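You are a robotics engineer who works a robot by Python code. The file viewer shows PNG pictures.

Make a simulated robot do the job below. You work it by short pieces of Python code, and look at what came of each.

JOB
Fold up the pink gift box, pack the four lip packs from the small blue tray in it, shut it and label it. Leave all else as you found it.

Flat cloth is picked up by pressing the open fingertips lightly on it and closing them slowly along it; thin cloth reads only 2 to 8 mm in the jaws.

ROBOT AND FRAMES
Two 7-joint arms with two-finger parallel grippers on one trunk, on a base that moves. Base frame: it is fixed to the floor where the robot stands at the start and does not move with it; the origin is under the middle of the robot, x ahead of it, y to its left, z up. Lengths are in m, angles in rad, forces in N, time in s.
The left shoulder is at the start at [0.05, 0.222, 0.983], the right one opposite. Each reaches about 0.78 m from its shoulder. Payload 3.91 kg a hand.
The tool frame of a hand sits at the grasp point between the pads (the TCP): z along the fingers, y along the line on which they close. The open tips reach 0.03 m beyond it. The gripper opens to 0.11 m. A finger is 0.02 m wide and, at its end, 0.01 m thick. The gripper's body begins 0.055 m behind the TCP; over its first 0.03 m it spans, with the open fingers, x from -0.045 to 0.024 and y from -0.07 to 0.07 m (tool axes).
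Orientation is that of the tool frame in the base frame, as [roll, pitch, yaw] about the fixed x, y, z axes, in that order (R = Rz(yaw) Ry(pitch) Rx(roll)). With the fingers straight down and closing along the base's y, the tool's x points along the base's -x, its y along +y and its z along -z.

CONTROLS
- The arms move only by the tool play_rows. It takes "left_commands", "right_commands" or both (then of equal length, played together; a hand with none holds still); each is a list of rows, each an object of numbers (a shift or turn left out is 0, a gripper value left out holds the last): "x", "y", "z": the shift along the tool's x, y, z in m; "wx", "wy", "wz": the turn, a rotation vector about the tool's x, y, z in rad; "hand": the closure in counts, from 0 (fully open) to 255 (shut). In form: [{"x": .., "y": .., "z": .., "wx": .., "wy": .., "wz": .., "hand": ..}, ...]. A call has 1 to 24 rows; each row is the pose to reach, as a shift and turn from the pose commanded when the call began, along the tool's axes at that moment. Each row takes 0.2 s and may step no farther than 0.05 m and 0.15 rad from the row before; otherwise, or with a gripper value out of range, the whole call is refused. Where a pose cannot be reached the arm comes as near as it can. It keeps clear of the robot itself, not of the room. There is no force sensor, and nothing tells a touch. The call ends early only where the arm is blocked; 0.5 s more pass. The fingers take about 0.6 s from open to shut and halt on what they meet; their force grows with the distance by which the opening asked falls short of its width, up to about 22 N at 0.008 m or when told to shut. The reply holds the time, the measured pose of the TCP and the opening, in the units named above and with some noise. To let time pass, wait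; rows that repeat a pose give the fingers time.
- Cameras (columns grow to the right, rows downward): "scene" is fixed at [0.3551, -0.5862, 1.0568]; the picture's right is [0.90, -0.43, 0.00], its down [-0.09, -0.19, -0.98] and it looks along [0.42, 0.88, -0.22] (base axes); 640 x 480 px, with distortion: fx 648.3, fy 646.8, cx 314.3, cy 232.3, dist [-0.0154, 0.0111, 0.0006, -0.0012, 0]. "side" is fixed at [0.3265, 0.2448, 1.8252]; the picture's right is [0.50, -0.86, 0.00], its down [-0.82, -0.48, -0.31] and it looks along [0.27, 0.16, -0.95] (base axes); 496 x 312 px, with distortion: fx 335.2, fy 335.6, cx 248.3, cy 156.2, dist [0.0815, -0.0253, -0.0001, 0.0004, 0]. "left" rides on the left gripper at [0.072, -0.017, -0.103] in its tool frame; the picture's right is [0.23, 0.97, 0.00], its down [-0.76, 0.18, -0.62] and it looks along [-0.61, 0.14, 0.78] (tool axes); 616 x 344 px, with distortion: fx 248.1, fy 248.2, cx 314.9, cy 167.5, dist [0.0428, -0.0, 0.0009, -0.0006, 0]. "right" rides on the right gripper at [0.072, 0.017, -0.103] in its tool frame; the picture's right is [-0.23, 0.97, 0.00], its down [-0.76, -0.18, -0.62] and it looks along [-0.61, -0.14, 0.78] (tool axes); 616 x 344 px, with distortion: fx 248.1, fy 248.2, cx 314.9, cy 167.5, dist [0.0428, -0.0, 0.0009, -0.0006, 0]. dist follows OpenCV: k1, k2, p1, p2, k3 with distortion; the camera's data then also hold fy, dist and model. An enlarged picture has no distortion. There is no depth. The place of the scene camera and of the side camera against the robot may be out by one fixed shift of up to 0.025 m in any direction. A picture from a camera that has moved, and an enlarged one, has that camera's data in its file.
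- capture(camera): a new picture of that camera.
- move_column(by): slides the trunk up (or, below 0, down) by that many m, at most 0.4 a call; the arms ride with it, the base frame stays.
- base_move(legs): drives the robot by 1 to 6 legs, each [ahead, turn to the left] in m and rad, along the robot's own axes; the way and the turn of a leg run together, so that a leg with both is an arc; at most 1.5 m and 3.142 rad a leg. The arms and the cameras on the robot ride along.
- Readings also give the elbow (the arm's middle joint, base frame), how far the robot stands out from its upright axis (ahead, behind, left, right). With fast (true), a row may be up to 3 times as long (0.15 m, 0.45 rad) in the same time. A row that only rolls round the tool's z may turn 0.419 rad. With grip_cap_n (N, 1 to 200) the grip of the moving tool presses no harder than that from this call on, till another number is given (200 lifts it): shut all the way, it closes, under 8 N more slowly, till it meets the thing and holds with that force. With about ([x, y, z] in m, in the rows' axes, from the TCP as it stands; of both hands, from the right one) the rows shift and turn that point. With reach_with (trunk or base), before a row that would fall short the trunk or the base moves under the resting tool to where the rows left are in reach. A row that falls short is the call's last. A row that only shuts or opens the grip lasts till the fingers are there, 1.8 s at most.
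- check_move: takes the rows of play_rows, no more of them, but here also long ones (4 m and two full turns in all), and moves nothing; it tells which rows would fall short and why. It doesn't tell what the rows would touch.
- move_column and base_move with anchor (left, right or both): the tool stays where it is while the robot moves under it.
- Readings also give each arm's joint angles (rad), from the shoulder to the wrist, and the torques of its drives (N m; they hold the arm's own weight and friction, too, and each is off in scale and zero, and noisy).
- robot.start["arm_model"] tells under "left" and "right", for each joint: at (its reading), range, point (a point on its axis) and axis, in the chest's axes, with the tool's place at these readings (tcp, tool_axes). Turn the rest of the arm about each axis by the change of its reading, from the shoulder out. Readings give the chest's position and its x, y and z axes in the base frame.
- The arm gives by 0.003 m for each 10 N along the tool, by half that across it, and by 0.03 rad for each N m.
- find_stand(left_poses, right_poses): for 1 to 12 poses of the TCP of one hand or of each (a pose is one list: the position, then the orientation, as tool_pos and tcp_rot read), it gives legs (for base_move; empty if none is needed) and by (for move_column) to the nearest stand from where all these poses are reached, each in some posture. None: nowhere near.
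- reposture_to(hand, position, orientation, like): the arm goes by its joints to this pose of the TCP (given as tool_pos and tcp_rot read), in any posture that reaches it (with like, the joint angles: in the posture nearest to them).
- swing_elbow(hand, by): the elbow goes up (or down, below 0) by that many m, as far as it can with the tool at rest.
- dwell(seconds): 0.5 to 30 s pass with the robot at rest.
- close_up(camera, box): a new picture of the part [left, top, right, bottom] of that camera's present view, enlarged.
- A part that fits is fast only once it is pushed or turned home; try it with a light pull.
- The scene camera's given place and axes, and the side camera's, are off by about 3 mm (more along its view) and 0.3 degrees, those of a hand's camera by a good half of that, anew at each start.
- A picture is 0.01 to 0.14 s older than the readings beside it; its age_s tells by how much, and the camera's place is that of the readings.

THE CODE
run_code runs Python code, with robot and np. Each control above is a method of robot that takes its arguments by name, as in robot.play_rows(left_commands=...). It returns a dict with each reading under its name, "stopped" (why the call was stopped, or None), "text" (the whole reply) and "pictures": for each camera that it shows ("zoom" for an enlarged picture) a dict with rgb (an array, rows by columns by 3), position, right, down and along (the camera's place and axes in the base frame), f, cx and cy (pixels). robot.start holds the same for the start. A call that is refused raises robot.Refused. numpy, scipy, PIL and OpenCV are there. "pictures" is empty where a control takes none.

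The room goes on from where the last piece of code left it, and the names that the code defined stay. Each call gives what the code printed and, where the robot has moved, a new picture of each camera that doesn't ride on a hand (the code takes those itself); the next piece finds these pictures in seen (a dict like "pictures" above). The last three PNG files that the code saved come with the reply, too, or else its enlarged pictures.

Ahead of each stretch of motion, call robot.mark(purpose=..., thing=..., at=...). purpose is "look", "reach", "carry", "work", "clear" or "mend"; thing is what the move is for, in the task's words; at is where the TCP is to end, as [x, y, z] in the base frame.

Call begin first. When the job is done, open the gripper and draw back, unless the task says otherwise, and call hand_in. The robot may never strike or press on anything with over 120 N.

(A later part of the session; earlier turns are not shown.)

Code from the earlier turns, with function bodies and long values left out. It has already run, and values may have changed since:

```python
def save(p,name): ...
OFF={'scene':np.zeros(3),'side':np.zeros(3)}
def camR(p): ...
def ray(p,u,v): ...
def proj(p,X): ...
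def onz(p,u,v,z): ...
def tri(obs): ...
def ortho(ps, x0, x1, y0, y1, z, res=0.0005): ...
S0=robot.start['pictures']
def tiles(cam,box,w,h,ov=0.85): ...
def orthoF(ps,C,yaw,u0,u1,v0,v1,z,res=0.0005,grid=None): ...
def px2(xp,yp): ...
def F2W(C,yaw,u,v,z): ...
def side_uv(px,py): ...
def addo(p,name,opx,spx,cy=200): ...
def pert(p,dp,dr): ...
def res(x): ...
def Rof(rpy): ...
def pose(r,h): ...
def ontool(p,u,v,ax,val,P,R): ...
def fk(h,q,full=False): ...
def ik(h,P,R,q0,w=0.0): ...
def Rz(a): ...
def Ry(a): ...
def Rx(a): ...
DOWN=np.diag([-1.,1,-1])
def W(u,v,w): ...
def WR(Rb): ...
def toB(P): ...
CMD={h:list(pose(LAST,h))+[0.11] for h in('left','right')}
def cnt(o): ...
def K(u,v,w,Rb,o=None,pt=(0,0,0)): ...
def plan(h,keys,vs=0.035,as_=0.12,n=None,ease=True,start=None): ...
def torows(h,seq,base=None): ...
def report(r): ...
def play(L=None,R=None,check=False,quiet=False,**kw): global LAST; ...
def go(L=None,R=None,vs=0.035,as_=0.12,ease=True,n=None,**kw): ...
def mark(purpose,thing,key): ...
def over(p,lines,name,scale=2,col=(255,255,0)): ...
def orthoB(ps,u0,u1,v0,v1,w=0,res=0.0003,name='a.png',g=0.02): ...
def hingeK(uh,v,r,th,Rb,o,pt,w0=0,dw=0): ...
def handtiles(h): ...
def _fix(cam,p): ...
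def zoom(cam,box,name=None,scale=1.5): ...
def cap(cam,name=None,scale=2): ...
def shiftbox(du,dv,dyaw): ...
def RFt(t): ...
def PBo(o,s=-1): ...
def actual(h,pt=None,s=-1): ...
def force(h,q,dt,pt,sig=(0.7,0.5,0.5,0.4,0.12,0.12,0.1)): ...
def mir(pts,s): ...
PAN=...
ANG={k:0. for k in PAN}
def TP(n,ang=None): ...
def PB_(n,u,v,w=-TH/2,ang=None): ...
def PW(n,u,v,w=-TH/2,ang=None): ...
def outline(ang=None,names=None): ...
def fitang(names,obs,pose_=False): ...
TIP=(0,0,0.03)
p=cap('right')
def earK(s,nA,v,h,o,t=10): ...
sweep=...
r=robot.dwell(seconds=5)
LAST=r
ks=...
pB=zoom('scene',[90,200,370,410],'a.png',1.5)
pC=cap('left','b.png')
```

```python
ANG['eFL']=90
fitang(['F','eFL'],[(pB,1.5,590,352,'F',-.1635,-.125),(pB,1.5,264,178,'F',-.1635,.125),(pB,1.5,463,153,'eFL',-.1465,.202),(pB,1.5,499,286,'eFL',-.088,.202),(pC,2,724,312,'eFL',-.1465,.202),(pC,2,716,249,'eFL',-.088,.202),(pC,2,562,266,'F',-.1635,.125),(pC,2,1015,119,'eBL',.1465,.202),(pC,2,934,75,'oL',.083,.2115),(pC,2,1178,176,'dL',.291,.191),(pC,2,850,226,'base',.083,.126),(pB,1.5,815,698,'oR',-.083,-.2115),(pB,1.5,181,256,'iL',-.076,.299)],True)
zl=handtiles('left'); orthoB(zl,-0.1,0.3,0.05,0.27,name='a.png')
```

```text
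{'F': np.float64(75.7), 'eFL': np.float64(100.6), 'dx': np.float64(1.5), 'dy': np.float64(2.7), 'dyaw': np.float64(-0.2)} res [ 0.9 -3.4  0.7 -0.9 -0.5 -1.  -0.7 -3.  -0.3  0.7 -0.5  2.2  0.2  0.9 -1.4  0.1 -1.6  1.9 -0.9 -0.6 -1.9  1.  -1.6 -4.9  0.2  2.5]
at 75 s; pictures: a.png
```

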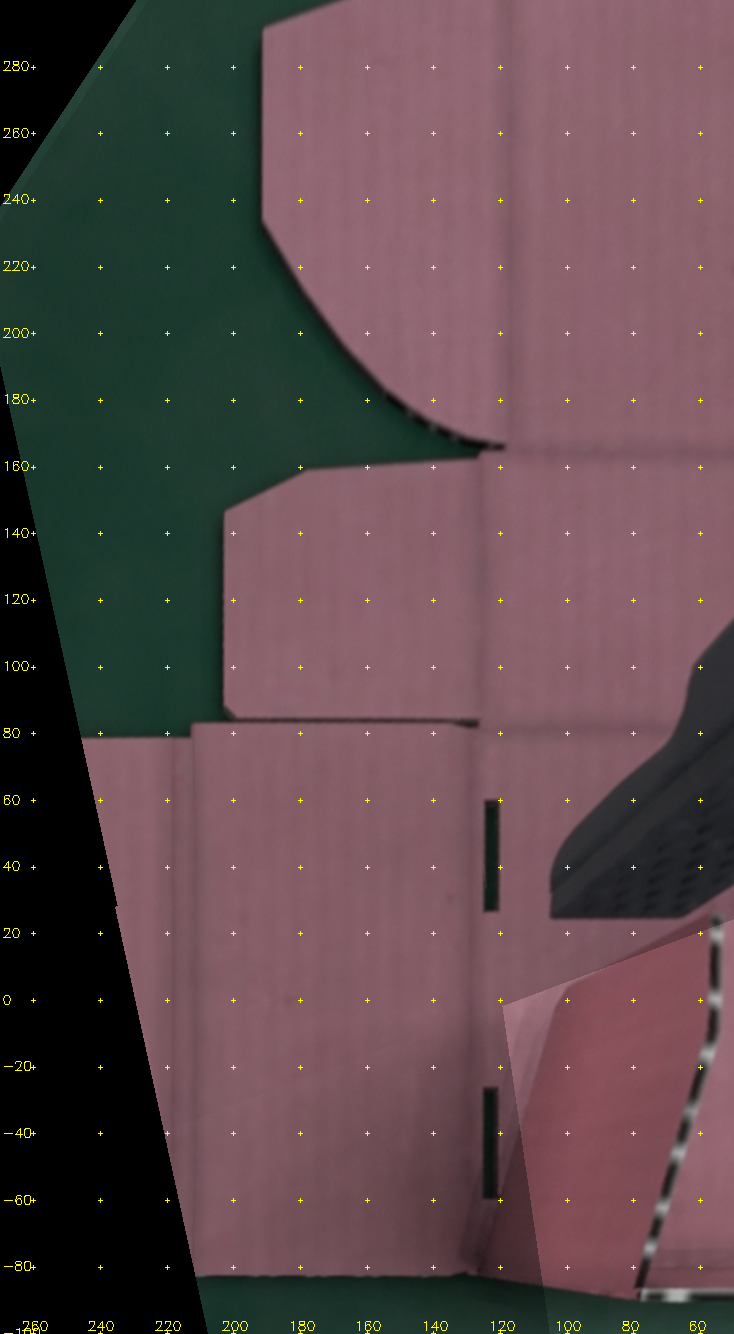

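```python
for n in OFF: S0[n]['off']=OFF[n]
cs,sd=S0['scene'],S0['side']
CARD=[]
for a,b in [((308.3,103.6),(271,50.6)),((250.8,263.3),(263,135.5)),((162.3,100.3),(121,36.3))]:
    X,e=tri([(cs,*a),(sd,*b)]); CARD.append(X); print(X,toB(X),np.round(e,4))
CARD=[CARD[0],CARD[1],CARD[1]+CARD[2]-CARD[0],CARD[2]]
print('foot',toB(onz(cs,322,242.5,0.781)))
DISP=[]
for a,b in [((154.5,223.5),(224,157)),((97.5,234),(222.5,190.5))]:
    X,e=tri([(cs,*a),(sd,*b)]); print('disp',X,toB(X),np.round(e,4))
zd=X[2]; DISP=[onz(sd,u,v,zd) for u,v in[(224,157),(222.5,190.5),(182,188),(186,154)]]; print(np.array(DISP))
def boxpts(x,y,z,d=0.008):
    g=[np.linspace(a,b,max(2,int(np.ceil((b-a)/d))+1)) for a,b in(x,y,z)]
    G=np.stack(np.meshgrid(*g,indexing='ij'),-1); m=np.zeros(G.shape[:3],bool); m[[0,-1]]=1;m[:,[0,-1]]=1;m[:,:,[0,-1]]=1
    return G[m]
def cyl(c,a,r,hl,d=0.012):
    a=np.array(a,float);a/=np.linalg.norm(a); e1=np.cross(a,[1,0,0] if abs(a[0])<.9 else[0,1,0]);e1/=np.linalg.norm(e1);e2=np.cross(a,e1)
    t=np.linspace(0,2*np.pi,20,endpoint=False); ring=np.outer(np.cos(t),e1)+np.outer(np.sin(t),e2)
    return np.concatenate([c+a*l+r*ring for l in np.linspace(-hl,hl,max(2,int(2*hl/d)+1))]+[c+a*l+.5*r*ring for l in(-hl,hl)])
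def hand_parts(h,P,R,o,q=None):
    sy=-1 if h=='left' else 1; parts={}
    parts['fingers']=np.concatenate([boxpts((-.01,.01),sorted((s*o/2,s*(o/2+t))),z,0.005) for s in(1,-1) for t,z in((.01,(.005,.03)),(.0155,(-.041,.005)))])
    parts['body']=np.concatenate([boxpts((-.024,.024),(-.057,.057),(-.097,-.055)),boxpts((-.045,-.024),(-.02,.02),(-.1,-.055)),cyl(np.array([0,0,-.125]),(0,0,1),.032,.03)]+[boxpts((-.012,.012),sorted((s*o/2,s*(o/2+.018))),(-.066,-.041)) for s in(1,-1)])
    parts['cam']=np.concatenate([boxpts((.062,.098),(sy*.019-.016,sy*.019+.016),(-.13,-.094)),boxpts((.03,.07),(0,.001),(-.125,-.112))])
    parts={k:v@R.T+P for k,v in parts.items()}
    if q is not None:
        C=np.array(LAST['chest position']);M=np.array(LAST['chest axes']).T
        _,_,pts,axs=fk(h,q,True); pts=pts@M.T+C; axs=axs@M.T
        parts['wrist']=np.concatenate([cyl(pts[5],axs[5],.046,.042),cyl(pts[5],axs[5],.015,.062)])
        parts['forearm']=np.concatenate([cyl((pts[4]+pts[5])/2-axs[4]*0,axs[4],.05,.09),cyl((pts[3]+pts[4])/2,pts[4]-pts[3],.06,.05),cyl(pts[3],axs[3],.06,.065)])
    return parts
def polydist(X,poly):
    poly=np.array(poly); n=sum(np.cross(poly[i]-poly[0],poly[i+1]-poly[0]) for i in range(1,len(poly)-1)); n/=np.linalg.norm(n)
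    e1=poly[1]-poly[0];e1-=n*(e1@n);e1/=np.linalg.norm(e1);e2=np.cross(n,e1); B=np.array([e1,e2]).T
    p2=(poly-poly[0])@B; x2=(X-poly[0])@B; dn=(X-poly[0])@n
    ins=np.zeros(len(X),bool); dm=np.full(len(X),9.)
    for i in range(len(p2)):
        a,b=p2[i],p2[(i+1)%len(p2)]; t=np.clip((x2-a)@(b-a)/((b-a)@(b-a)),0,1); dm=np.minimum(dm,np.linalg.norm(x2-a-np.outer(t,b-a),axis=1))
        ins^=((a[1]>x2[:,1])!=(b[1]>x2[:,1]))&(x2[:,0]<(b[0]-a[0])*(x2[:,1]-a[1])/(b[1]-a[1]+1e-12)+a[0])
    return np.hypot(np.where(ins,0,dm),dn).min()
from scipy.spatial import cKDTree
def ikw(h,P,R,q0):
    C=np.array(LAST['chest position']);M=np.array(LAST['chest axes']).T
    return ik(h,M.T@(P-C),M.T@R,q0)
def clear(h,seq,angs=None,other=None,thr=0.02,skip=(),every=1,showq=True):
    q=np.array(LAST[h+'_joint angles']); oh='left' if h=='right' else 'right'
    if other is None: OP=hand_parts(oh,*CMD[oh],np.array(LAST[oh+'_joint angles']))
    else: OP=hand_parts(oh,*other[:3],ikw(oh,other[0],other[1],np.array(LAST[oh+'_joint angles']))[0])
    tree=cKDTree(np.concatenate(list(OP.values())))
    for i,k in enumerate(seq):
        P,R,o=k[:3]; q,e,er=ikw(h,P,R,q)
        if i%every and i!=len(seq)-1: continue
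        parts=hand_parts(h,P,R,o,q); a=dict(ANG); 
        if angs is not None: a.update(angs[i] if isinstance(angs,list) else angs)
        obst={'card':CARD,'disp':DISP}; obst.update({n:[PW(n,u,v,ang=a) for u,v in PAN[n][3]] for n in PAN if n not in skip})
        out=[]
        for pn,X in parts.items():
            for on,poly in obst.items():
                d=polydist(X,poly)
                if d<(thr if pn!='fingers' else 0.006): out.append('%s-%s %.0f'%(pn,on,d*1000))
            d=tree.query(X)[0].min()
            if d<0.03: out.append('%s-ARM %.0f'%(pn,d*1000))
            d=X[:,2].min()-0.7797
            if d<thr and pn!='fingers': out.append('%s-table %.0f'%(pn,d*1000))
        print(i,(q.round(2) if showq else ''),'IK!%.3f %.2f'%(e,er) if e>0.002 or er>0.02 else '',', '.join(out))
def RS(s,t,p=0,yaw=0): return Rz(yaw)@Ry(-p)@Rx(-s*t)@DOWN     # s=+1 left side; t leans the hand outward, p toward the robot
seq=[K(0.112,0.2025,l-0.003,RS(1,t,p),0.096,PBo(0.096,1)) for l,t,p in[(0,2,0),(0.012,25,0),(0.015,35,0),(0.015,35,20),(0.02,45,25)]]
clear('left',seq)
```

```text
[0.8438 0.4714 1.0451] [0.2422 0.3014 0.2626] [0.0012 0.0012]
[0.7089 0.4094 0.7831] [0.0992 0.2614 0.0006] [0.0006 0.0006]
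[0.6709 0.85   1.0471] [0.131  0.7025 0.2646] [0.0006 0.0006]
foot [ 0.2901  0.3241 -0.0015]
disp [0.5619 0.4672 0.8537] [-0.0369  0.3416  0.0712] [0.001 0.001]
disp [0.4673 0.4159 0.856 ] [-0.1383  0.3059  0.0735] [0.0012 0.0012]
[[0.5604 0.4668 0.856 ]
 [0.4686 0.4158 0.856 ]
 [0.4146 0.5243 0.856 ]
 [0.5099 0.5732 0.856 ]]
0 [ 1.38  0.27 -1.38  0.87  1.37 -1.54  0.48]  fingers-B 2, fingers-eBL 2
1 [ 1.31  0.4  -1.17  0.85  1.62 -1.51  0.29]  
2 [ 1.28  0.43 -1.08  0.78  1.73 -1.52  0.18]  body-card 12
3 [ 1.09  0.68 -1.01  1.31  1.62 -1.18  0.22]  
4 [ 0.99  0.71 -0.89  1.29  1.79 -1.15 -0.  ]  body-card 20
at 75 s; pictures: none, as the robot has not moved
```

```python
ks=[K(0.02,0.155,0.135,RS(1,0,5,-50),0.10),K(0.10,0.2085,0.03,RS(1,1.8,0,-5),0.11,PBo(0.11,1)),K(0.112,0.208,0.006,RS(1,1.8),0.11,PBo(0.11,1)),K(0.112,0.2075,-0.0045,RS(1,1.8),0.11,PBo(0.11,1))+(0.006,)]
clear('left',plan('left',ks,vs=0.03),every=3)
mark('reach','left back ear of the pink gift box',ks[-1])
go(ks,vs=0.03)
P,R,_=CMD['left']
play([(P,R,0.075)],grip_cap_n=3); print(actual('left',s=1))
zoom('left',[300,90,460,180],'a.png',2); zoom('scene',[240,235,320,295],'b.png',1.5)
```

```text
0 [ 1.52  0.82 -1.3   2.09  1.52 -1.72 -0.34]  
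3 [ 1.51  0.72 -1.31  1.84  1.53 -1.71 -0.21]  
6 [ 1.5   0.61 -1.33  1.59  1.52 -1.68 -0.05]  
9 [ 1.49  0.51 -1.36  1.37  1.48 -1.67  0.2 ]  
12 [ 1.45  0.4  -1.39  1.15  1.44 -1.63  0.43]  
15 [ 1.4   0.27 -1.41  0.88  1.4  -1.54  0.49]  
17 [ 1.38  0.27 -1.41  0.87  1.39 -1.52  0.49]  fingers-B 0, fingers-eBL 6
t 79.2 stopped None chest z 1.0644
L box [0.1108 0.1516 0.0293] err_mm [-1.2 -1.9  2.1] rot_err [ 0.005 -0.002 -0.001] grip 0.1101 q [ 1.37  0.27 -1.38  0.88  1.35 -1.54  0.49] tq [16.5  0.1  4.5  1.   0.2 -0.1  0.2]
R box [ 0.0288 -0.0523  0.0305] err_mm [ 1.6  0.  12.5] rot_err [ 0.001 -0.007 -0.001] grip 0.1097 q [ 1.5   0.37 -1.68  1.46 -1.63  1.43 -1.94] tq [ 2.9  0.3  0.4 -1.6 -0.6 -1.  -0.2]
t 84.3 stopped None chest z 1.0644
L box [0.1106 0.1534 0.0293] err_mm [-1.4 -0.1  2.1] rot_err [ 0.005 -0.001  0.   ] grip 0.0966 q [ 1.37  0.27 -1.37  0.88  1.35 -1.54  0.49] tq [16.8 -1.6  4.6  1.5  0.8  0.2  0.2]
R box [ 0.0288 -0.0523  0.0305] err_mm [ 1.6  0.  12.5] rot_err [ 0.001 -0.007 -0.001] grip 0.1097 q [ 1.5   0.37 -1.68  1.46 -1.63  1.43 -1.94] tq [ 2.7  0.7  0.6 -1.4 -0.5 -1.1 -0.2]
[ 0.1106  0.2009 -0.002 ]
at 85 s; pictures: scene, side, a.png, b.png
```

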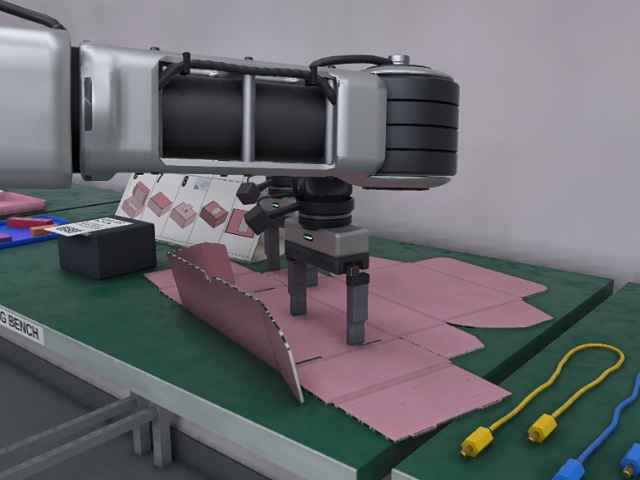

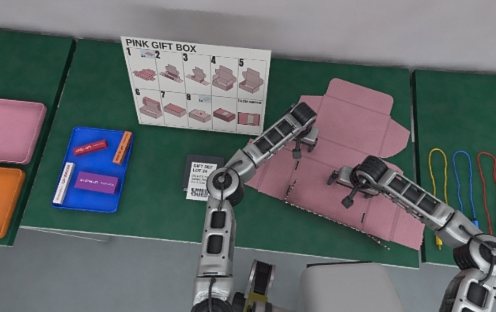

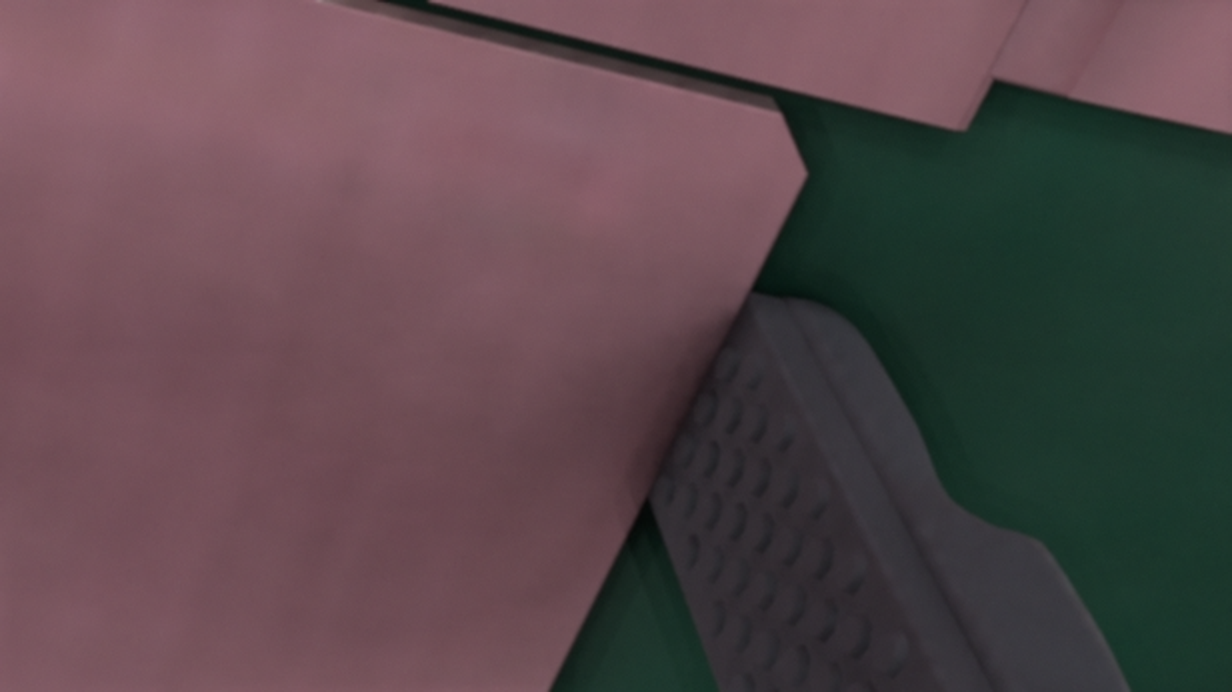

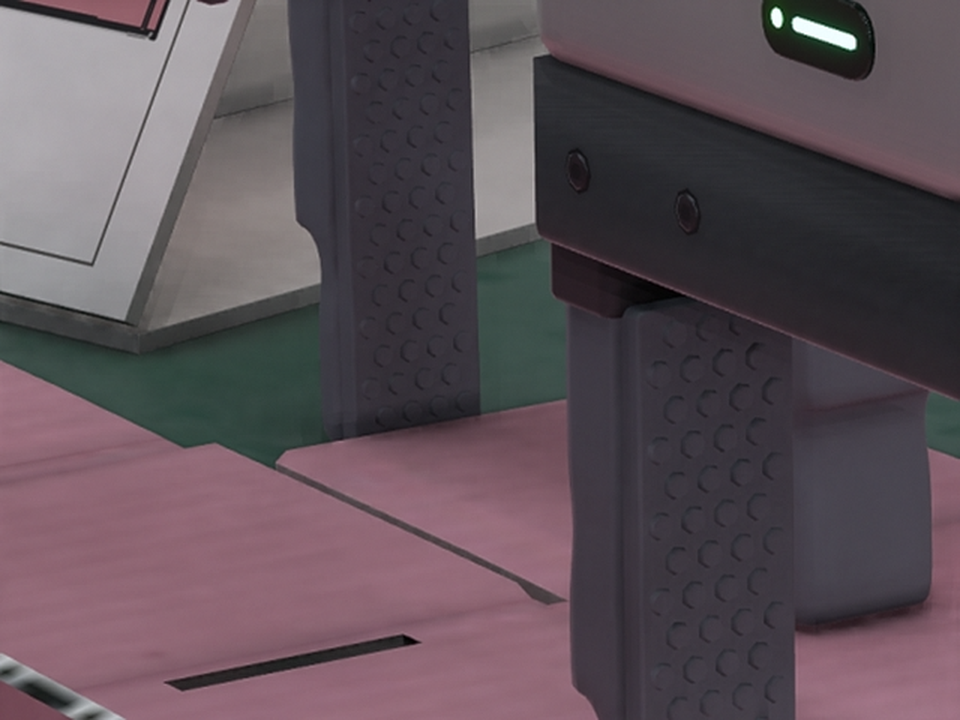

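```python
o=0.0966; P,R,_=CMD['left']; b=toB(P+R@np.array(PBo(o,1))); print(b)
seq=[K(0.112,b[1]-0.077+np.sqrt(0.077**2-l*l)-x,-0.003+l,RS(1,t),0.075,PBo(o,1)) for l,t,x in[(0.001,3,0),(0.0035,9,0.0003),(0.006,16,0.0006),(0.009,23,0.001),(0.012,28,0.0014),(0.014,30,0.0018)]]
mark('work','left back ear of the pink gift box',seq[-1])
play(seq); print(actual('left',s=1))
zoom('left',[240,60,460,184],'a.png',2); zoom('scene',[225,215,345,305],'b.png',1.5)
```

```text
[ 0.112   0.2008 -0.0043]
t 87.0 stopped None chest z 1.0612
L box [0.1101 0.1747 0.0608] err_mm [-1.9  3.8 -0.3] rot_err [ 0.012 -0.005  0.006] grip 0.0927 q [ 1.31  0.43 -1.16  0.86  1.69 -1.49  0.26] tq [16.8 -3.4  5.3  3.2  2.7  0.3  0.2]
R box [ 0.0288 -0.0522  0.0305] err_mm [ 1.6  0.1 12.5] rot_err [ 0.001 -0.007 -0.001] grip 0.1097 q [ 1.5   0.37 -1.67  1.46 -1.62  1.44 -1.94] tq [ 2.9  0.9  0.5 -0.9 -0.5 -1.3 -0.2]
[0.1102 0.2004 0.012 ]
at 88 s; pictures: scene, side, a.png, b.png
```

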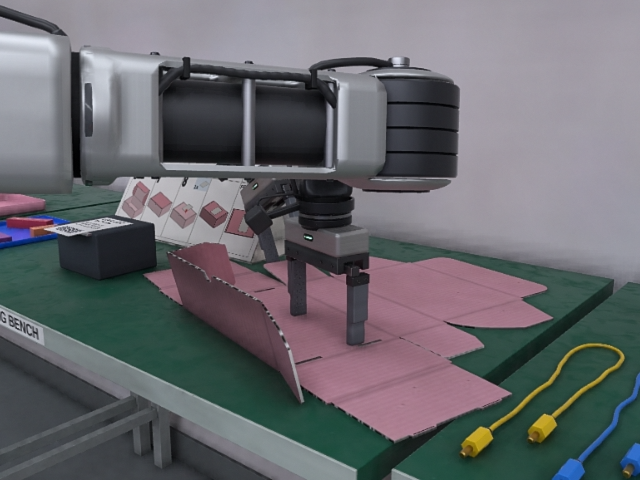

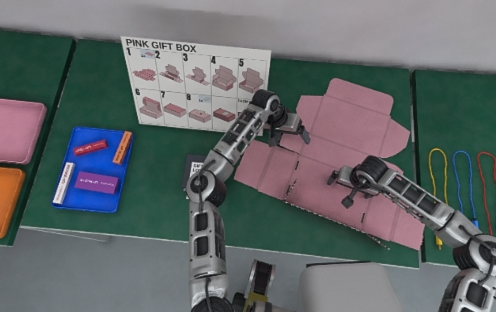

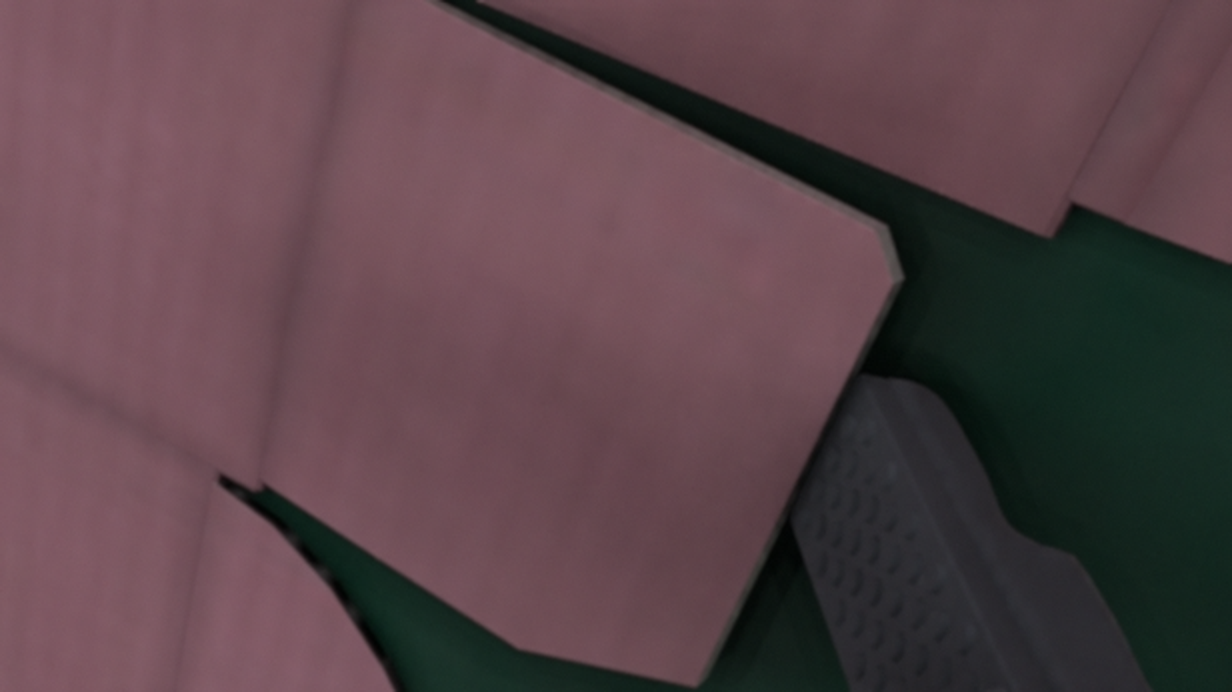

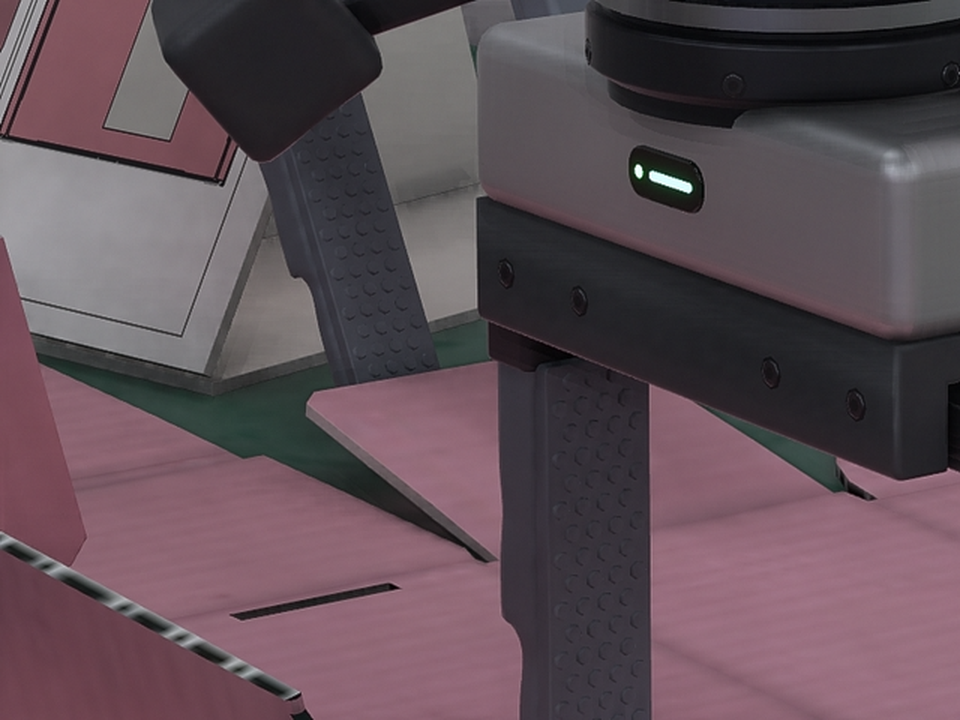

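```python
def sideK(s,vh,u,r,th,Rb,o,om=None,w0=0):
    t=np.radians(th); return K(u,s*(vh+r*np.cos(t)),w0+r*np.sin(t),Rb,o,PBo(om or o,s))
o=0.0927; P,R,_=CMD['left']; b=toB(P+R@np.array(PBo(o,1))); r0=np.hypot(b[1]-0.125,b[2]); print(b,r0,np.degrees(np.arctan2(b[2],b[1]-0.125)))
seq=[sideK(1,0.125,0.112,r0-d,th,RS(1,30),0.075,o) for th,d in[(14,0.0003),(20,0.001),(27,0.002),(35,0.003),(44,0.004),(53,0.005)]]
play(seq); print(actual('left',s=1))
pB=zoom('scene',[225,215,345,305],'b.png',1.5)
ks=[sideK(1,0.125,0.114,r,th,RS(1,t),o) for th,r,t,o in[(70,0.064,30,0.075),(95,0.064,30,0.06),(120,0.065,30,0.04),(145,0.066,30,0.025),(167,0.067,30,0.025)]]
clear('left',ks,angs=[{'eBL':a} for a in(72,97,122,147,170)])
```

```text
[0.112 0.196 0.012] 0.07203348195024076 9.569400350628142
t 91.9 stopped None chest z 1.0626
L box [0.1107 0.1431 0.1116] err_mm [-1.3  2.9  8.9] rot_err [ 0.02  -0.003  0.004] grip 0.0834 q [ 1.38  0.39 -1.14  0.91  1.68 -1.55  0.39] tq [10.9 -4.4  3.1  2.   1.4  0.7 -0.1]
R box [ 0.0287 -0.0523  0.0305] err_mm [ 1.5  0.  12.5] rot_err [-0.002 -0.008 -0.003] grip 0.1097 q [ 1.5   0.37 -1.67  1.46 -1.62  1.44 -1.94] tq [ 3.  -0.4  0.3 -0.9 -0.3 -0.9 -0.2]
[0.1108 0.1652 0.0652]
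0 [ 1.37  0.36 -1.14  0.88  1.69 -1.53  0.38]  fingers-eBL 2
1 [ 1.37  0.33 -1.15  0.89  1.68 -1.52  0.41]  fingers-eBL 2
2 [ 1.35  0.29 -1.16  0.89  1.66 -1.48  0.43]  fingers-eBL 3
3 [ 1.32  0.26 -1.17  0.87  1.65 -1.44  0.43]  fingers-eBL 3
4 [ 1.29  0.23 -1.19  0.84  1.63 -1.4   0.42]  fingers-eBL 1
at 92 s; pictures: scene, side, b.png
```

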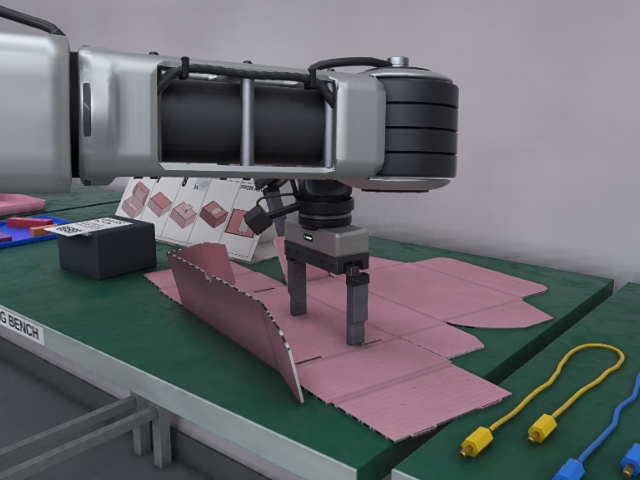

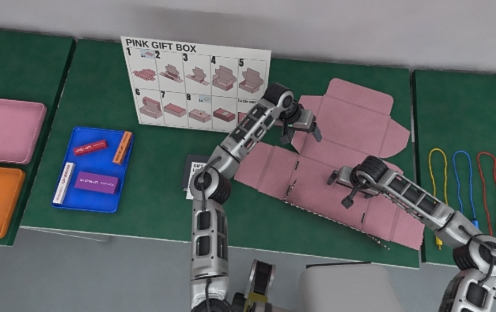

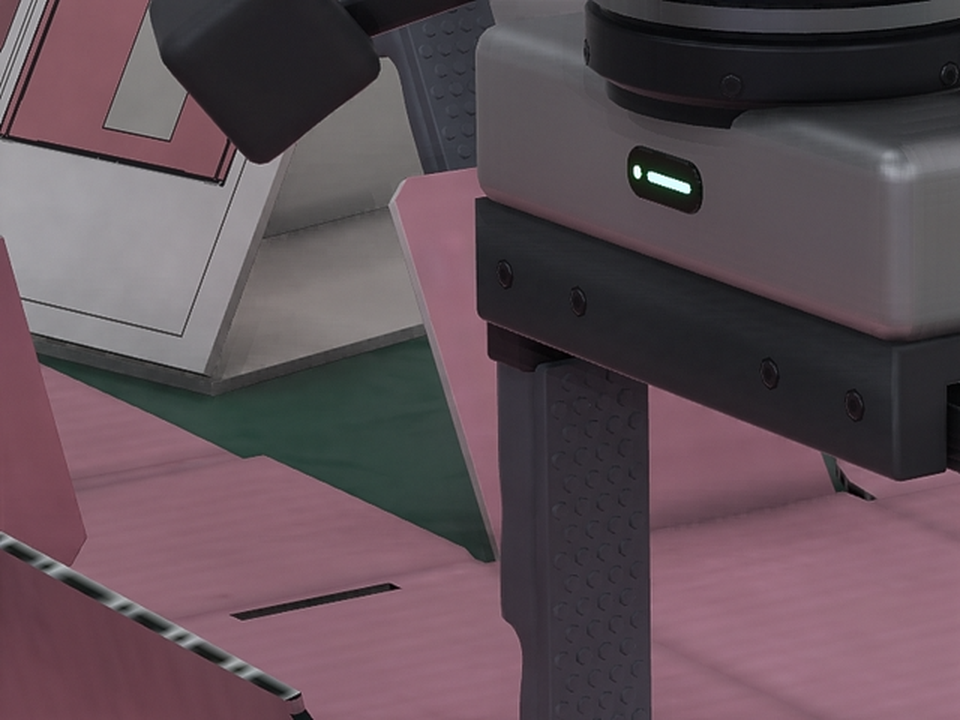

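```python
o=0.083
seq=[sideK(1,0.125,0.112,r,th,RS(1,30),o) for th,r in[(60,0.069),(68,0.070),(78,0.0705),(89,0.071),(100,0.071),(111,0.071),(122,0.070),(133,0.069),(144,0.068),(154,0.067),(162,0.067),(167,0.067)]]
P,R,_=CMD['left']; b=toB(P+R@np.array(PBo(o,1))); print(np.hypot(b[1]-0.125,b[2]),np.degrees(np.arctan2(b[2],b[1]-0.125)))
clear('left',seq,skip=('eBL',),every=4)
CMD['left'][2]=0.075
play(seq,grip_cap_n=200); print(actual('left',s=1))
pB=zoom('scene',[225,215,345,305],'b.png',1.5); cap('left','a.png')
```

```text
0.06661657253257865 57.14392120606985
0 [ 1.37  0.38 -1.14  0.89  1.69 -1.54  0.37]  
4 [ 1.39  0.31 -1.15  0.91  1.68 -1.52  0.46]  
8 [ 1.35  0.22 -1.18  0.89  1.64 -1.44  0.49]  
11 [ 1.31  0.19 -1.19  0.86  1.63 -1.4   0.48]  
t 94.9 stopped None chest z 1.0651
L box [0.1113 0.0378 0.0615] err_mm [-0.7 -1.  -0.3] rot_err [ 0.004 -0.002 -0.002] grip 0.0824 q [ 1.31  0.19 -1.18  0.87  1.61 -1.4   0.48] tq [17.4  0.   4.6  1.8  0.5  0.1  0.2]
R box [ 0.0288 -0.0523  0.0305] err_mm [ 1.6  0.  12.5] rot_err [ 0.001 -0.006 -0.002] grip 0.1097 q [ 1.5   0.37 -1.68  1.46 -1.63  1.43 -1.94] tq [ 2.8  0.4  0.1 -1.1 -0.6 -1.  -0.2]
[0.1115 0.0587 0.015 ]
at 95 s; pictures: scene, side, b.png, a.png
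```

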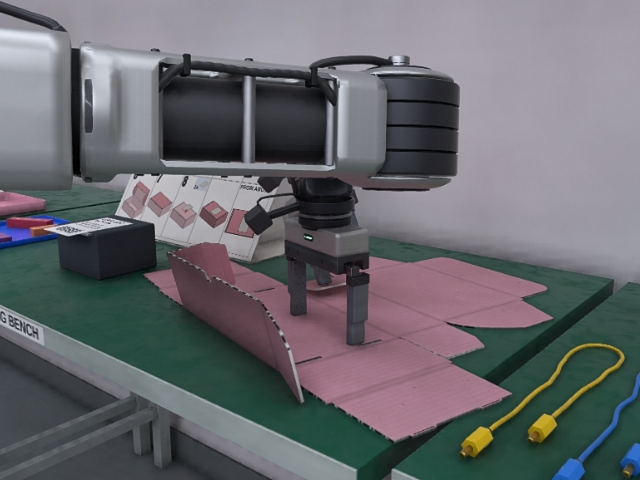

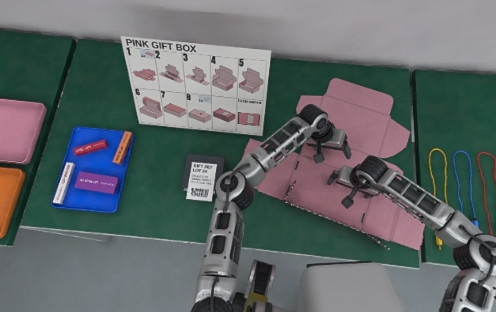

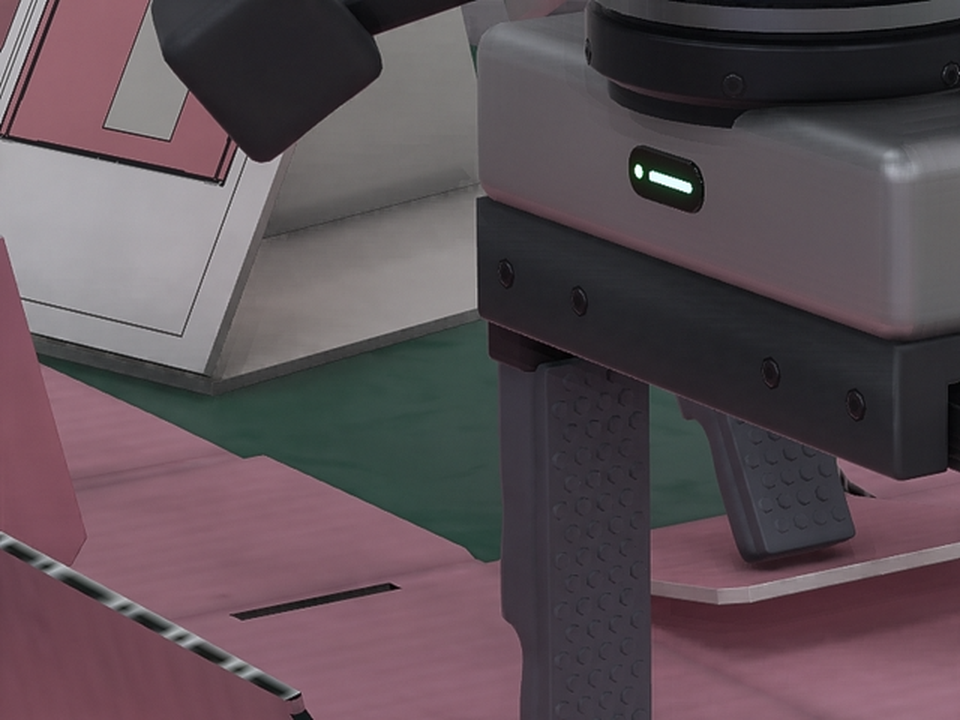

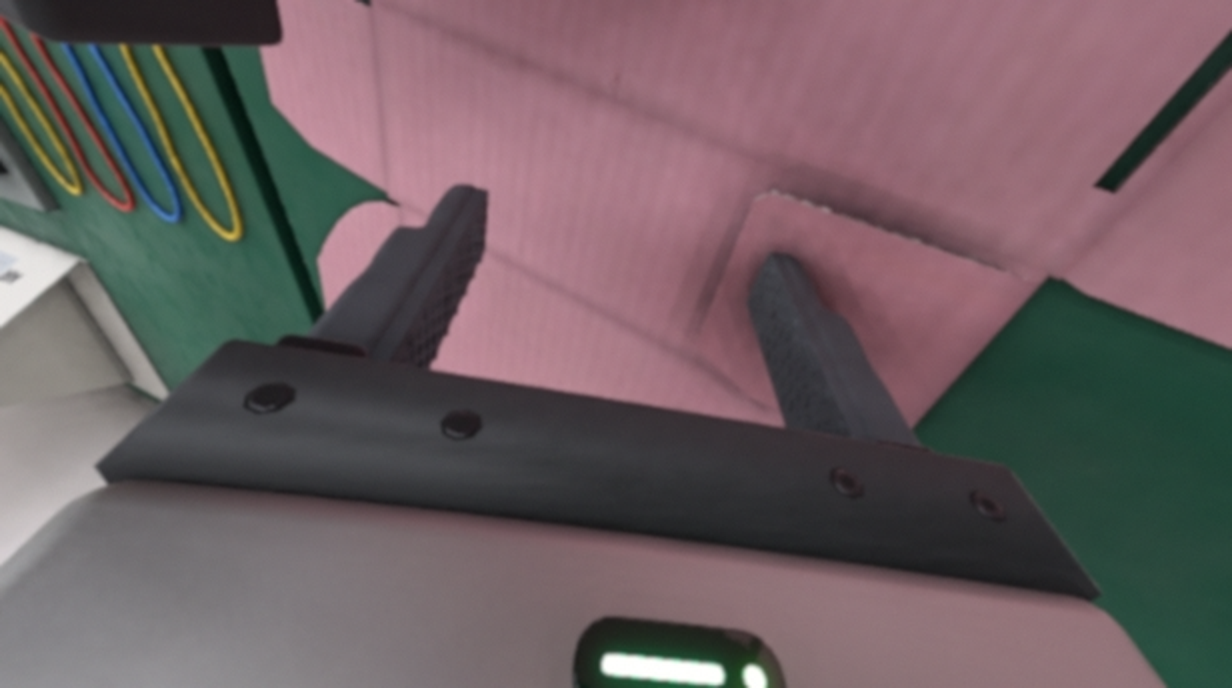

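```python
ks=[sideK(1,0.125,0.112,r,th,RS(1,t),0.083) for th,r,t in[(145,0.069,28),(120,0.071,24),(98,0.075,20),(88,0.092,14)]]+[K(0.10,0.095,0.14,RS(1,6),0.08)]
mark('clear','left back ear of the pink gift box',ks[-1])
go(ks,vs=0.022)
pC=cap('left','a.png'); pB=zoom('scene',[200,190,360,310],'b.png',1.5)
```

```text
t 96.7 stopped None chest z 1.065
L box [0.0992 0.0942 0.1406] err_mm [-0.8 -0.8  0.6] rot_err [ 0.    -0.003  0.002] grip 0.0822 q [ 1.55  0.22 -1.33  0.96  1.5  -1.69  0.64] tq [17.5  0.1  4.8  0.4  0.   0.   0.1]
R box [ 0.0288 -0.0522  0.0305] err_mm [ 1.6  0.1 12.5] rot_err [ 0.001 -0.006 -0.002] grip 0.1097 q [ 1.5   0.37 -1.68  1.46 -1.63  1.43 -1.94] tq [ 2.6  0.6  0.4 -1.  -0.5 -1.  -0.2]
at 97 s; pictures: scene, side, a.png, b.png
```

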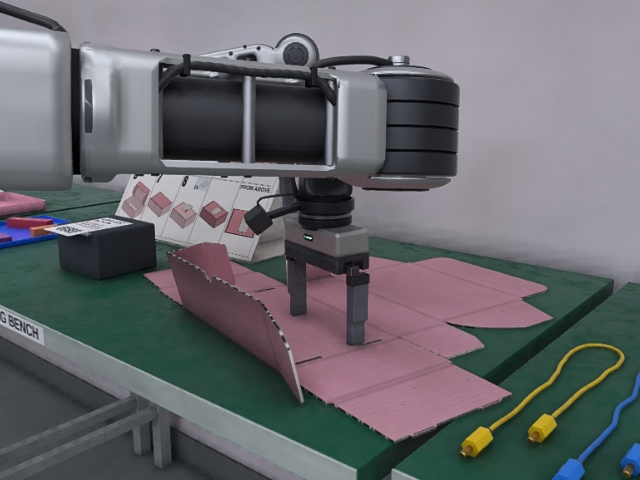

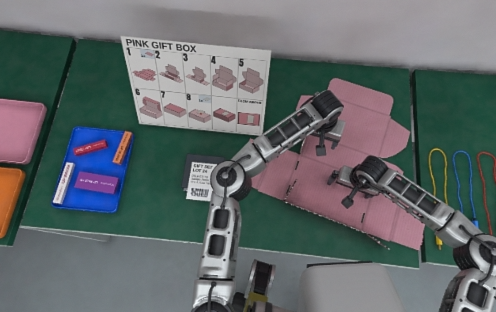

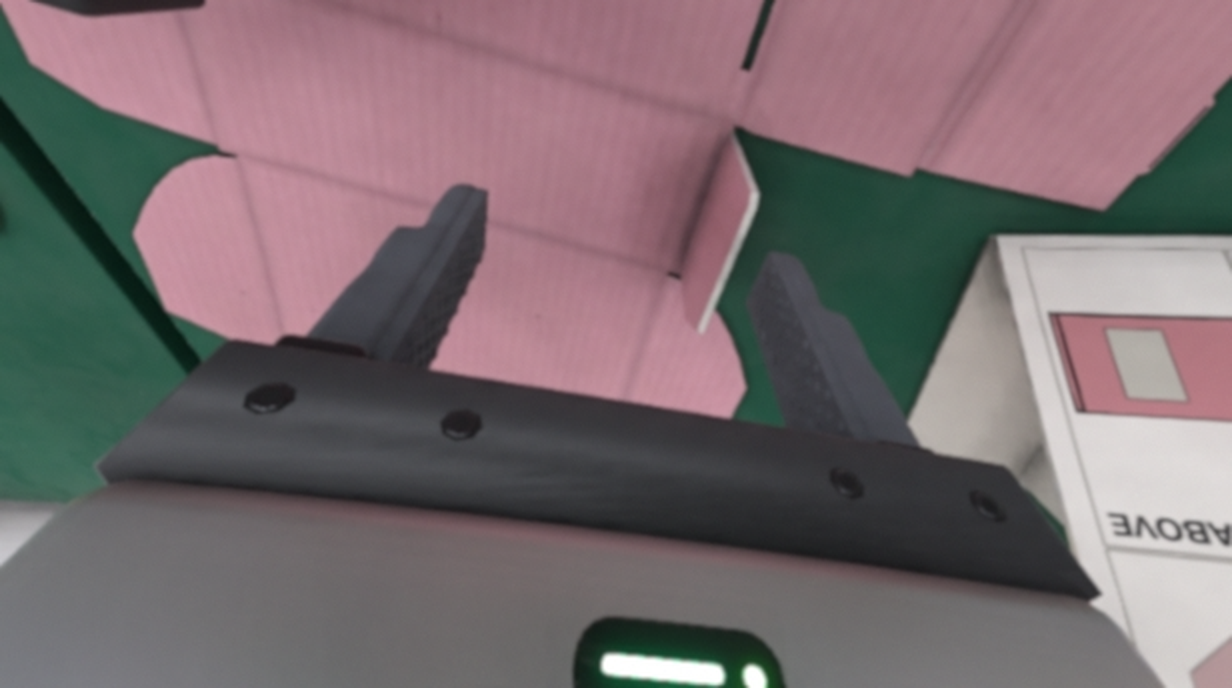

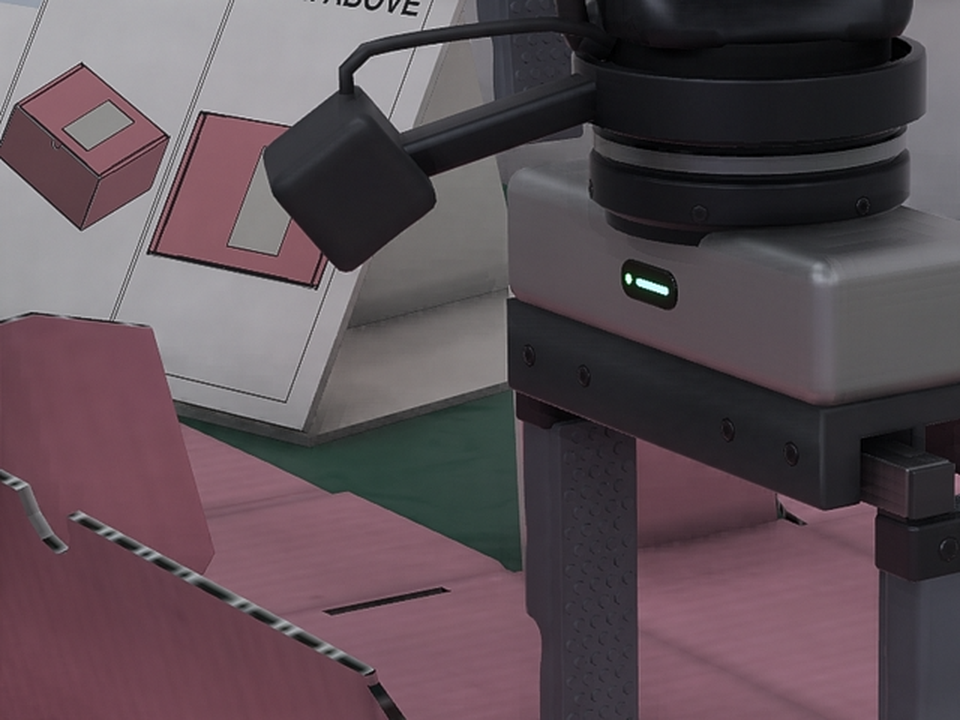

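```python
ANG['eBL']=95
fitang(['eBL'],[(pC,2,757,194,'eBL',.088,.202),(pC,2,702,330,'eBL',.1465,.202),(pC,2,913,176,'oL',.083,.2115),(pC,2,1107,210,'iL',.076,.299),(pC,2,747,69,'base',.06,.1215),(pC,2,218,153,'B',.164,-.125)],True)
def clear2(sl,sr,every=2,angs=None,skip=(),thr=0.015):
    q={h:np.array(LAST[h+'_joint angles']) for h in('left','right')}
    N=max(len(sl),len(sr))
    for i in range(N):
        parts={};out=[]
        for h,s in(('left',sl),('right',sr)):
            P,R,o=s[min(i,len(s)-1)][:3]; q[h],e,er=ikw(h,P,R,q[h])
            if e>0.002 or er>0.02: out.append('%s IK %.3f %.2f'%(h,e,er))
            parts[h]=hand_parts(h,P,R,o,q[h])
        if i%every and i!=N-1: continue
        a=dict(ANG)
        if angs is not None: a.update(angs[min(i,len(angs)-1)] if isinstance(angs,list) else angs)
        obst={'card':CARD,'disp':DISP}; obst.update({n:[PW(n,u,v,ang=a) for u,v in PAN[n][3]] for n in PAN if n not in skip})
        for h in parts:
            for pn,X in parts[h].items():
                for on,poly in obst.items():
                    d=polydist(X,poly)
                    if d<(thr if pn!='fingers' else 0.006): out.append('%s.%s-%s %.0f'%(h[0],pn,on,d*1000))
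                d=X[:,2].min()-0.7797
                if d<0.02 and pn!='fingers': out.append('%s.%s-table %.0f'%(h[0],pn,d*1000))
        for pn,X in parts['left'].items():
            t=cKDTree(X)
            for pm,Y in parts['right'].items():
                d=t.query(Y)[0].min()
                if d<0.028: out.append('L.%s-R.%s %.0f'%(pn,pm,d*1000))
        print(i,q['left'][[3,5,6]].round(2),q['right'][[3,5,6]].round(2),', '.join(out))
def plan2(L,R,vs=0.035,as_=0.12,n=None):
    N=n or max(len(plan('left',L,vs,as_)),len(plan('right',R,vs,as_)))
    return plan('left',L,vs,as_,n=N),plan('right',R,vs,as_,n=N)
P,R,_=CMD['right']; b=toB(P+R@np.array(TIP))
kr=[K(b[0],b[1],0.012,DOWN,None,TIP),K(0.015,-0.11,0.075,Rz(20)@DOWN,0.08,TIP),K(-0.06,-0.17,0.115,Ry(-6)@Rz(65)@DOWN,0.04,TIP),earK(-1,-0.048,0.180,0.095,0.03),earK(-1,-0.05,0.182,0.048,0.03)]
kl=[K(0.08,0.085,0.125,RS(1,3),0.08,TIP),K(0.025,0.04,0.09,DOWN,0.08,TIP),K(0.012,0.033,0.012,DOWN,0.08,TIP),K(0.012,0.033,-0.013,DOWN,0.08,TIP)+(0.01,)]
sl,sr=plan2(kl,kr,0.03); clear2(sl,sr)
print('sweep'); clear2([kl[-1]],[earK(-1,*a) for a in sweep],every=1,skip=('eFR','base','F'))
```

```text
{'eBL': np.float64(87.4), 'dx': np.float64(-0.4), 'dy': np.float64(0.3), 'dyaw': np.float64(0.1)} res [-0.9  4.3 -0.3  0.5  0.4 -1.6 -0.8 -2.3  0.7 -0.9  1.5 -2.4]
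0 [ 1.   -1.72  0.68] [ 1.46  1.45 -1.94] 
2 [ 1.11 -1.75  0.77] [ 1.54  1.51 -2.05] 
4 [ 1.23 -1.75  0.88] [ 1.65  1.56 -2.3 ] 
6 [ 1.33 -1.74  0.98] [ 1.75  1.59 -2.5 ] 
8 [ 1.38 -1.71  1.02] [ 1.88  1.61 -2.68] 
10 [ 1.4  -1.65  1.04] [ 2.04  1.62 -2.84] 
12 [ 1.4  -1.6   1.04] [ 2.22  1.61 -2.97] 
14 [ 1.39 -1.58  1.04] [ 2.48  1.57 -3.  ] l.fingers-base 1
16 [ 1.39 -1.56  1.04] [ 2.51  1.36 -3.  ] right IK 0.010 0.05, l.fingers-base 2
18 [ 1.38 -1.55  1.03] [ 2.51  1.13 -2.95] right IK 0.006 0.03, l.fingers-base 2
sweep
0 [ 1.38 -1.56  1.03] [ 2.41  0.82 -3.  ] 
1 [ 1.38 -1.56  1.03] [ 2.33  0.78 -3.  ] right IK 0.004 0.04
2 [ 1.38 -1.56  1.03] [ 2.27  0.73 -3.  ] right IK 0.004 0.04
3 [ 1.38 -1.56  1.03] [ 2.2   0.89 -3.  ] right IK 0.004 0.03
4 [ 1.38 -1.56  1.03] [ 2.14  1.01 -3.  ] 
5 [ 1.38 -1.56  1.03] [ 2.12  1.02 -2.98] 
6 [ 1.38 -1.56  1.03] [ 2.12  1.02 -2.96] L.cam-R.body 25
at 97 s; pictures: none, as the robot has not moved
```

```python
def earK(s,nA,v,h,o,t=10):
    c,sn=np.cos(np.radians(t)),np.sin(np.radians(t))
    Rb=Ry(-t)@Rz(-90)@DOWN
    return K(-0.0815+nA*c-h*sn,s*v,-0.0014+nA*sn+h*c,Rb,o,(0,o/2,0.03))
kr=[K(b[0],b[1],0.012,DOWN,None,TIP),K(0.015,-0.12,0.075,Rz(-20)@DOWN,0.08,TIP),K(-0.06,-0.175,0.115,Ry(-6)@Rz(-65)@DOWN,0.04,TIP),earK(-1,-0.048,0.180,0.095,0.03),earK(-1,-0.05,0.182,0.048,0.03)]
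kl=[K(0.08,0.085,0.125,RS(1,3),0.08,TIP),K(0.03,0.045,0.09,DOWN,0.08,TIP),K(0.015,0.04,0.012,DOWN,0.08,TIP),K(0.015,0.04,-0.013,DOWN,0.08,TIP)+(0.01,)]
sl,sr=plan2(kl,kr,0.03); clear2(sl,sr)
print('sweep'); clear2([kl[-1]],[earK(-1,*a) for a in sweep],every=1,skip=('eFR','base','F'))
```

```text
0 [ 1.   -1.71  0.68] [ 1.46  1.45 -1.94] 
2 [ 1.11 -1.75  0.77] [ 1.55  1.51 -1.84] 
4 [ 1.22 -1.75  0.87] [ 1.66  1.56 -1.64] 
6 [ 1.31 -1.73  0.96] [ 1.75  1.58 -1.44] 
8 [ 1.37 -1.7   1.  ] [ 1.88  1.59 -1.16] 
10 [ 1.4  -1.64  1.02] [ 2.04  1.6  -0.85] 
12 [ 1.4  -1.6   1.03] [ 2.21  1.59 -0.53] 
14 [ 1.39 -1.57  1.02] [ 2.47  1.58 -0.07] l.fingers-base 0
16 [ 1.38 -1.56  1.02] [2.51 1.58 0.09] right IK 0.009 0.04, l.fingers-base 2
18 [ 1.38 -1.55  1.02] [2.51 1.53 0.09] right IK 0.006 0.03, l.fingers-base 2
sweep
0 [ 1.38 -1.56  1.01] [ 2.41  1.56 -0.04] 
1 [ 1.38 -1.56  1.01] [ 2.3   1.56 -0.08] 
2 [ 1.38 -1.56  1.01] [ 2.24  1.57 -0.06] 
3 [ 1.38 -1.56  1.01] [ 2.17  1.59 -0.02] 
4 [ 1.38 -1.56  1.01] [2.13 1.6  0.03] L.cam-R.cam 18, L.wrist-R.cam 24
5 [ 1.38 -1.56  1.01] [2.12 1.61 0.08] L.cam-R.cam 18, L.wrist-R.cam 27
6 [ 1.38 -1.56  1.01] [2.12 1.62 0.1 ] L.cam-R.cam 18
at 97 s; pictures: none, as the robot has not moved
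```

```python
def earK(s,nA,v,h,o,t=10,tg=None):
    c,sn=np.cos(np.radians(t)),np.sin(np.radians(t))
    Rb=Ry(-(t if tg is None else tg))@Rz(-90)@DOWN
    return K(-0.0815+nA*c-h*sn,s*v,-0.0014+nA*sn+h*c,Rb,o,(0,o/2,0.03))
kr=[K(b[0],b[1],0.012,DOWN,None,TIP),K(0.015,-0.12,0.075,Rz(-20)@DOWN,0.08,TIP),K(-0.06,-0.175,0.112,Rz(-65)@DOWN,0.04,TIP),earK(-1,-0.046,0.180,0.095,0.02,10,0),earK(-1,-0.052,0.182,0.05,0.02,10,0)]
RH=Rz(-18)@DOWN
kl=[K(0.08,0.085,0.125,RS(1,3),0.08,TIP),K(0.03,0.045,0.09,Rz(-10)@DOWN,0.08,TIP),K(0.012,0.04,0.012,RH,0.08,TIP),K(0.012,0.04,-0.014,RH,0.08,TIP)+(0.008,)]
sl,sr=plan2(kl,kr,0.03); clear2(sl,sr,every=3)
sweepR=[earK(-1,*a,10,tg) for a,tg in zip([(-0.01,0.181,0.042,0.022),(0.0265,0.170,0.04,0.05),(0.045,0.148,0.04,0.066),(0.05,0.12,0.04,0.063),(0.04,0.0935,0.04,0.048),(0.0225,0.077,0.04,0.027),(0.011,0.072,0.04,0.013)],[3,6,8,10,10,10,10])]
clear2([kl[-1]],sweepR,every=2,skip=('eFR','base','F'))
play(sl,sr,check=True)
```

```text
0 [ 1.01 -1.72  0.68] [ 1.46  1.45 -1.94] 
3 [ 1.18 -1.75  0.8 ] [ 1.61  1.53 -1.75] 
6 [ 1.33 -1.72  0.81] [ 1.74  1.58 -1.45] 
9 [ 1.41 -1.64  0.75] [ 1.9   1.61 -1.05] 
12 [ 1.41 -1.58  0.72] [ 2.1   1.61 -0.61] 
15 [ 1.4  -1.56  0.72] [ 2.39  1.56 -0.07] l.fingers-base 2
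18 [ 1.4  -1.55  0.71] [ 2.41  1.48 -0.03] l.fingers-base 2
0 [ 1.4  -1.55  0.71] [ 2.3   1.52 -0.12] 
2 [ 1.4  -1.55  0.71] [ 2.21  1.52 -0.07] 
4 [ 1.4  -1.55  0.71] [2.13 1.54 0.05] L.wrist-R.cam 21
6 [ 1.4  -1.55  0.71] [2.12 1.56 0.12] L.cam-R.cam 20
check 19 rows: every row is in reach
at 97 s; pictures: scene, side
```

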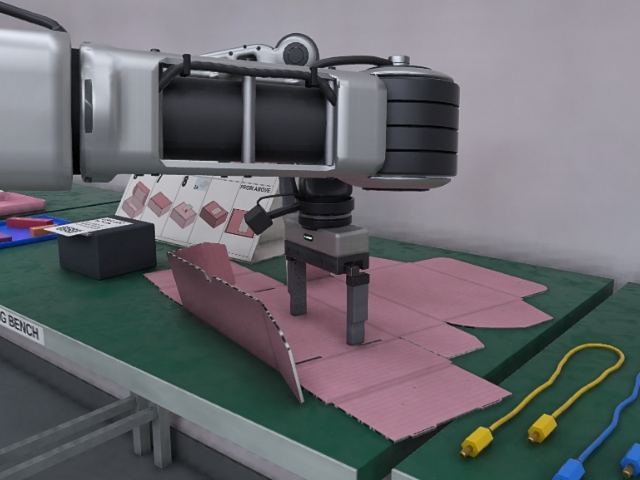

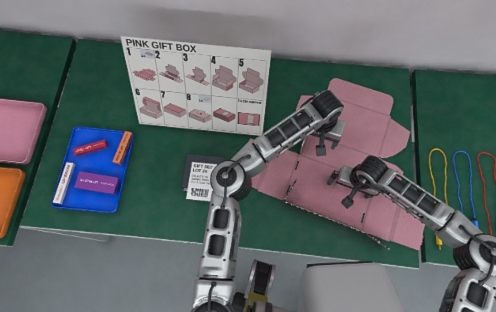

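```python
mark('reach','right front ear of the pink gift box',kr[-1])
play(sl,sr)
pB=zoom('scene',[130,200,410,410],'b.png',1.5)
```

```text
t 101.5 stopped None chest z 1.0628
L box [0.0116 0.039  0.03  ] err_mm [-0.4 -1.  14. ] rot_err [-0.001 -0.005 -0.003] grip 0.0822 q [ 1.38  0.27 -1.5   1.42  1.38 -1.56  0.72] tq [ 3.3 -1.3  0.4 -0.8 -1.   1.3  0.1]
R box [-0.1515 -0.1826  0.0698] err_mm [-0.1 -0.6  1. ] rot_err [-0.    -0.001 -0.   ] grip 0.0202 q [ 1.6   0.98 -1.7   2.42 -1.63  1.49 -0.04] tq [ 5.1  0.7  4.4 -0.7 -0.3 -0.1 -0.2]
at 102 s; pictures: scene, side, b.png
```

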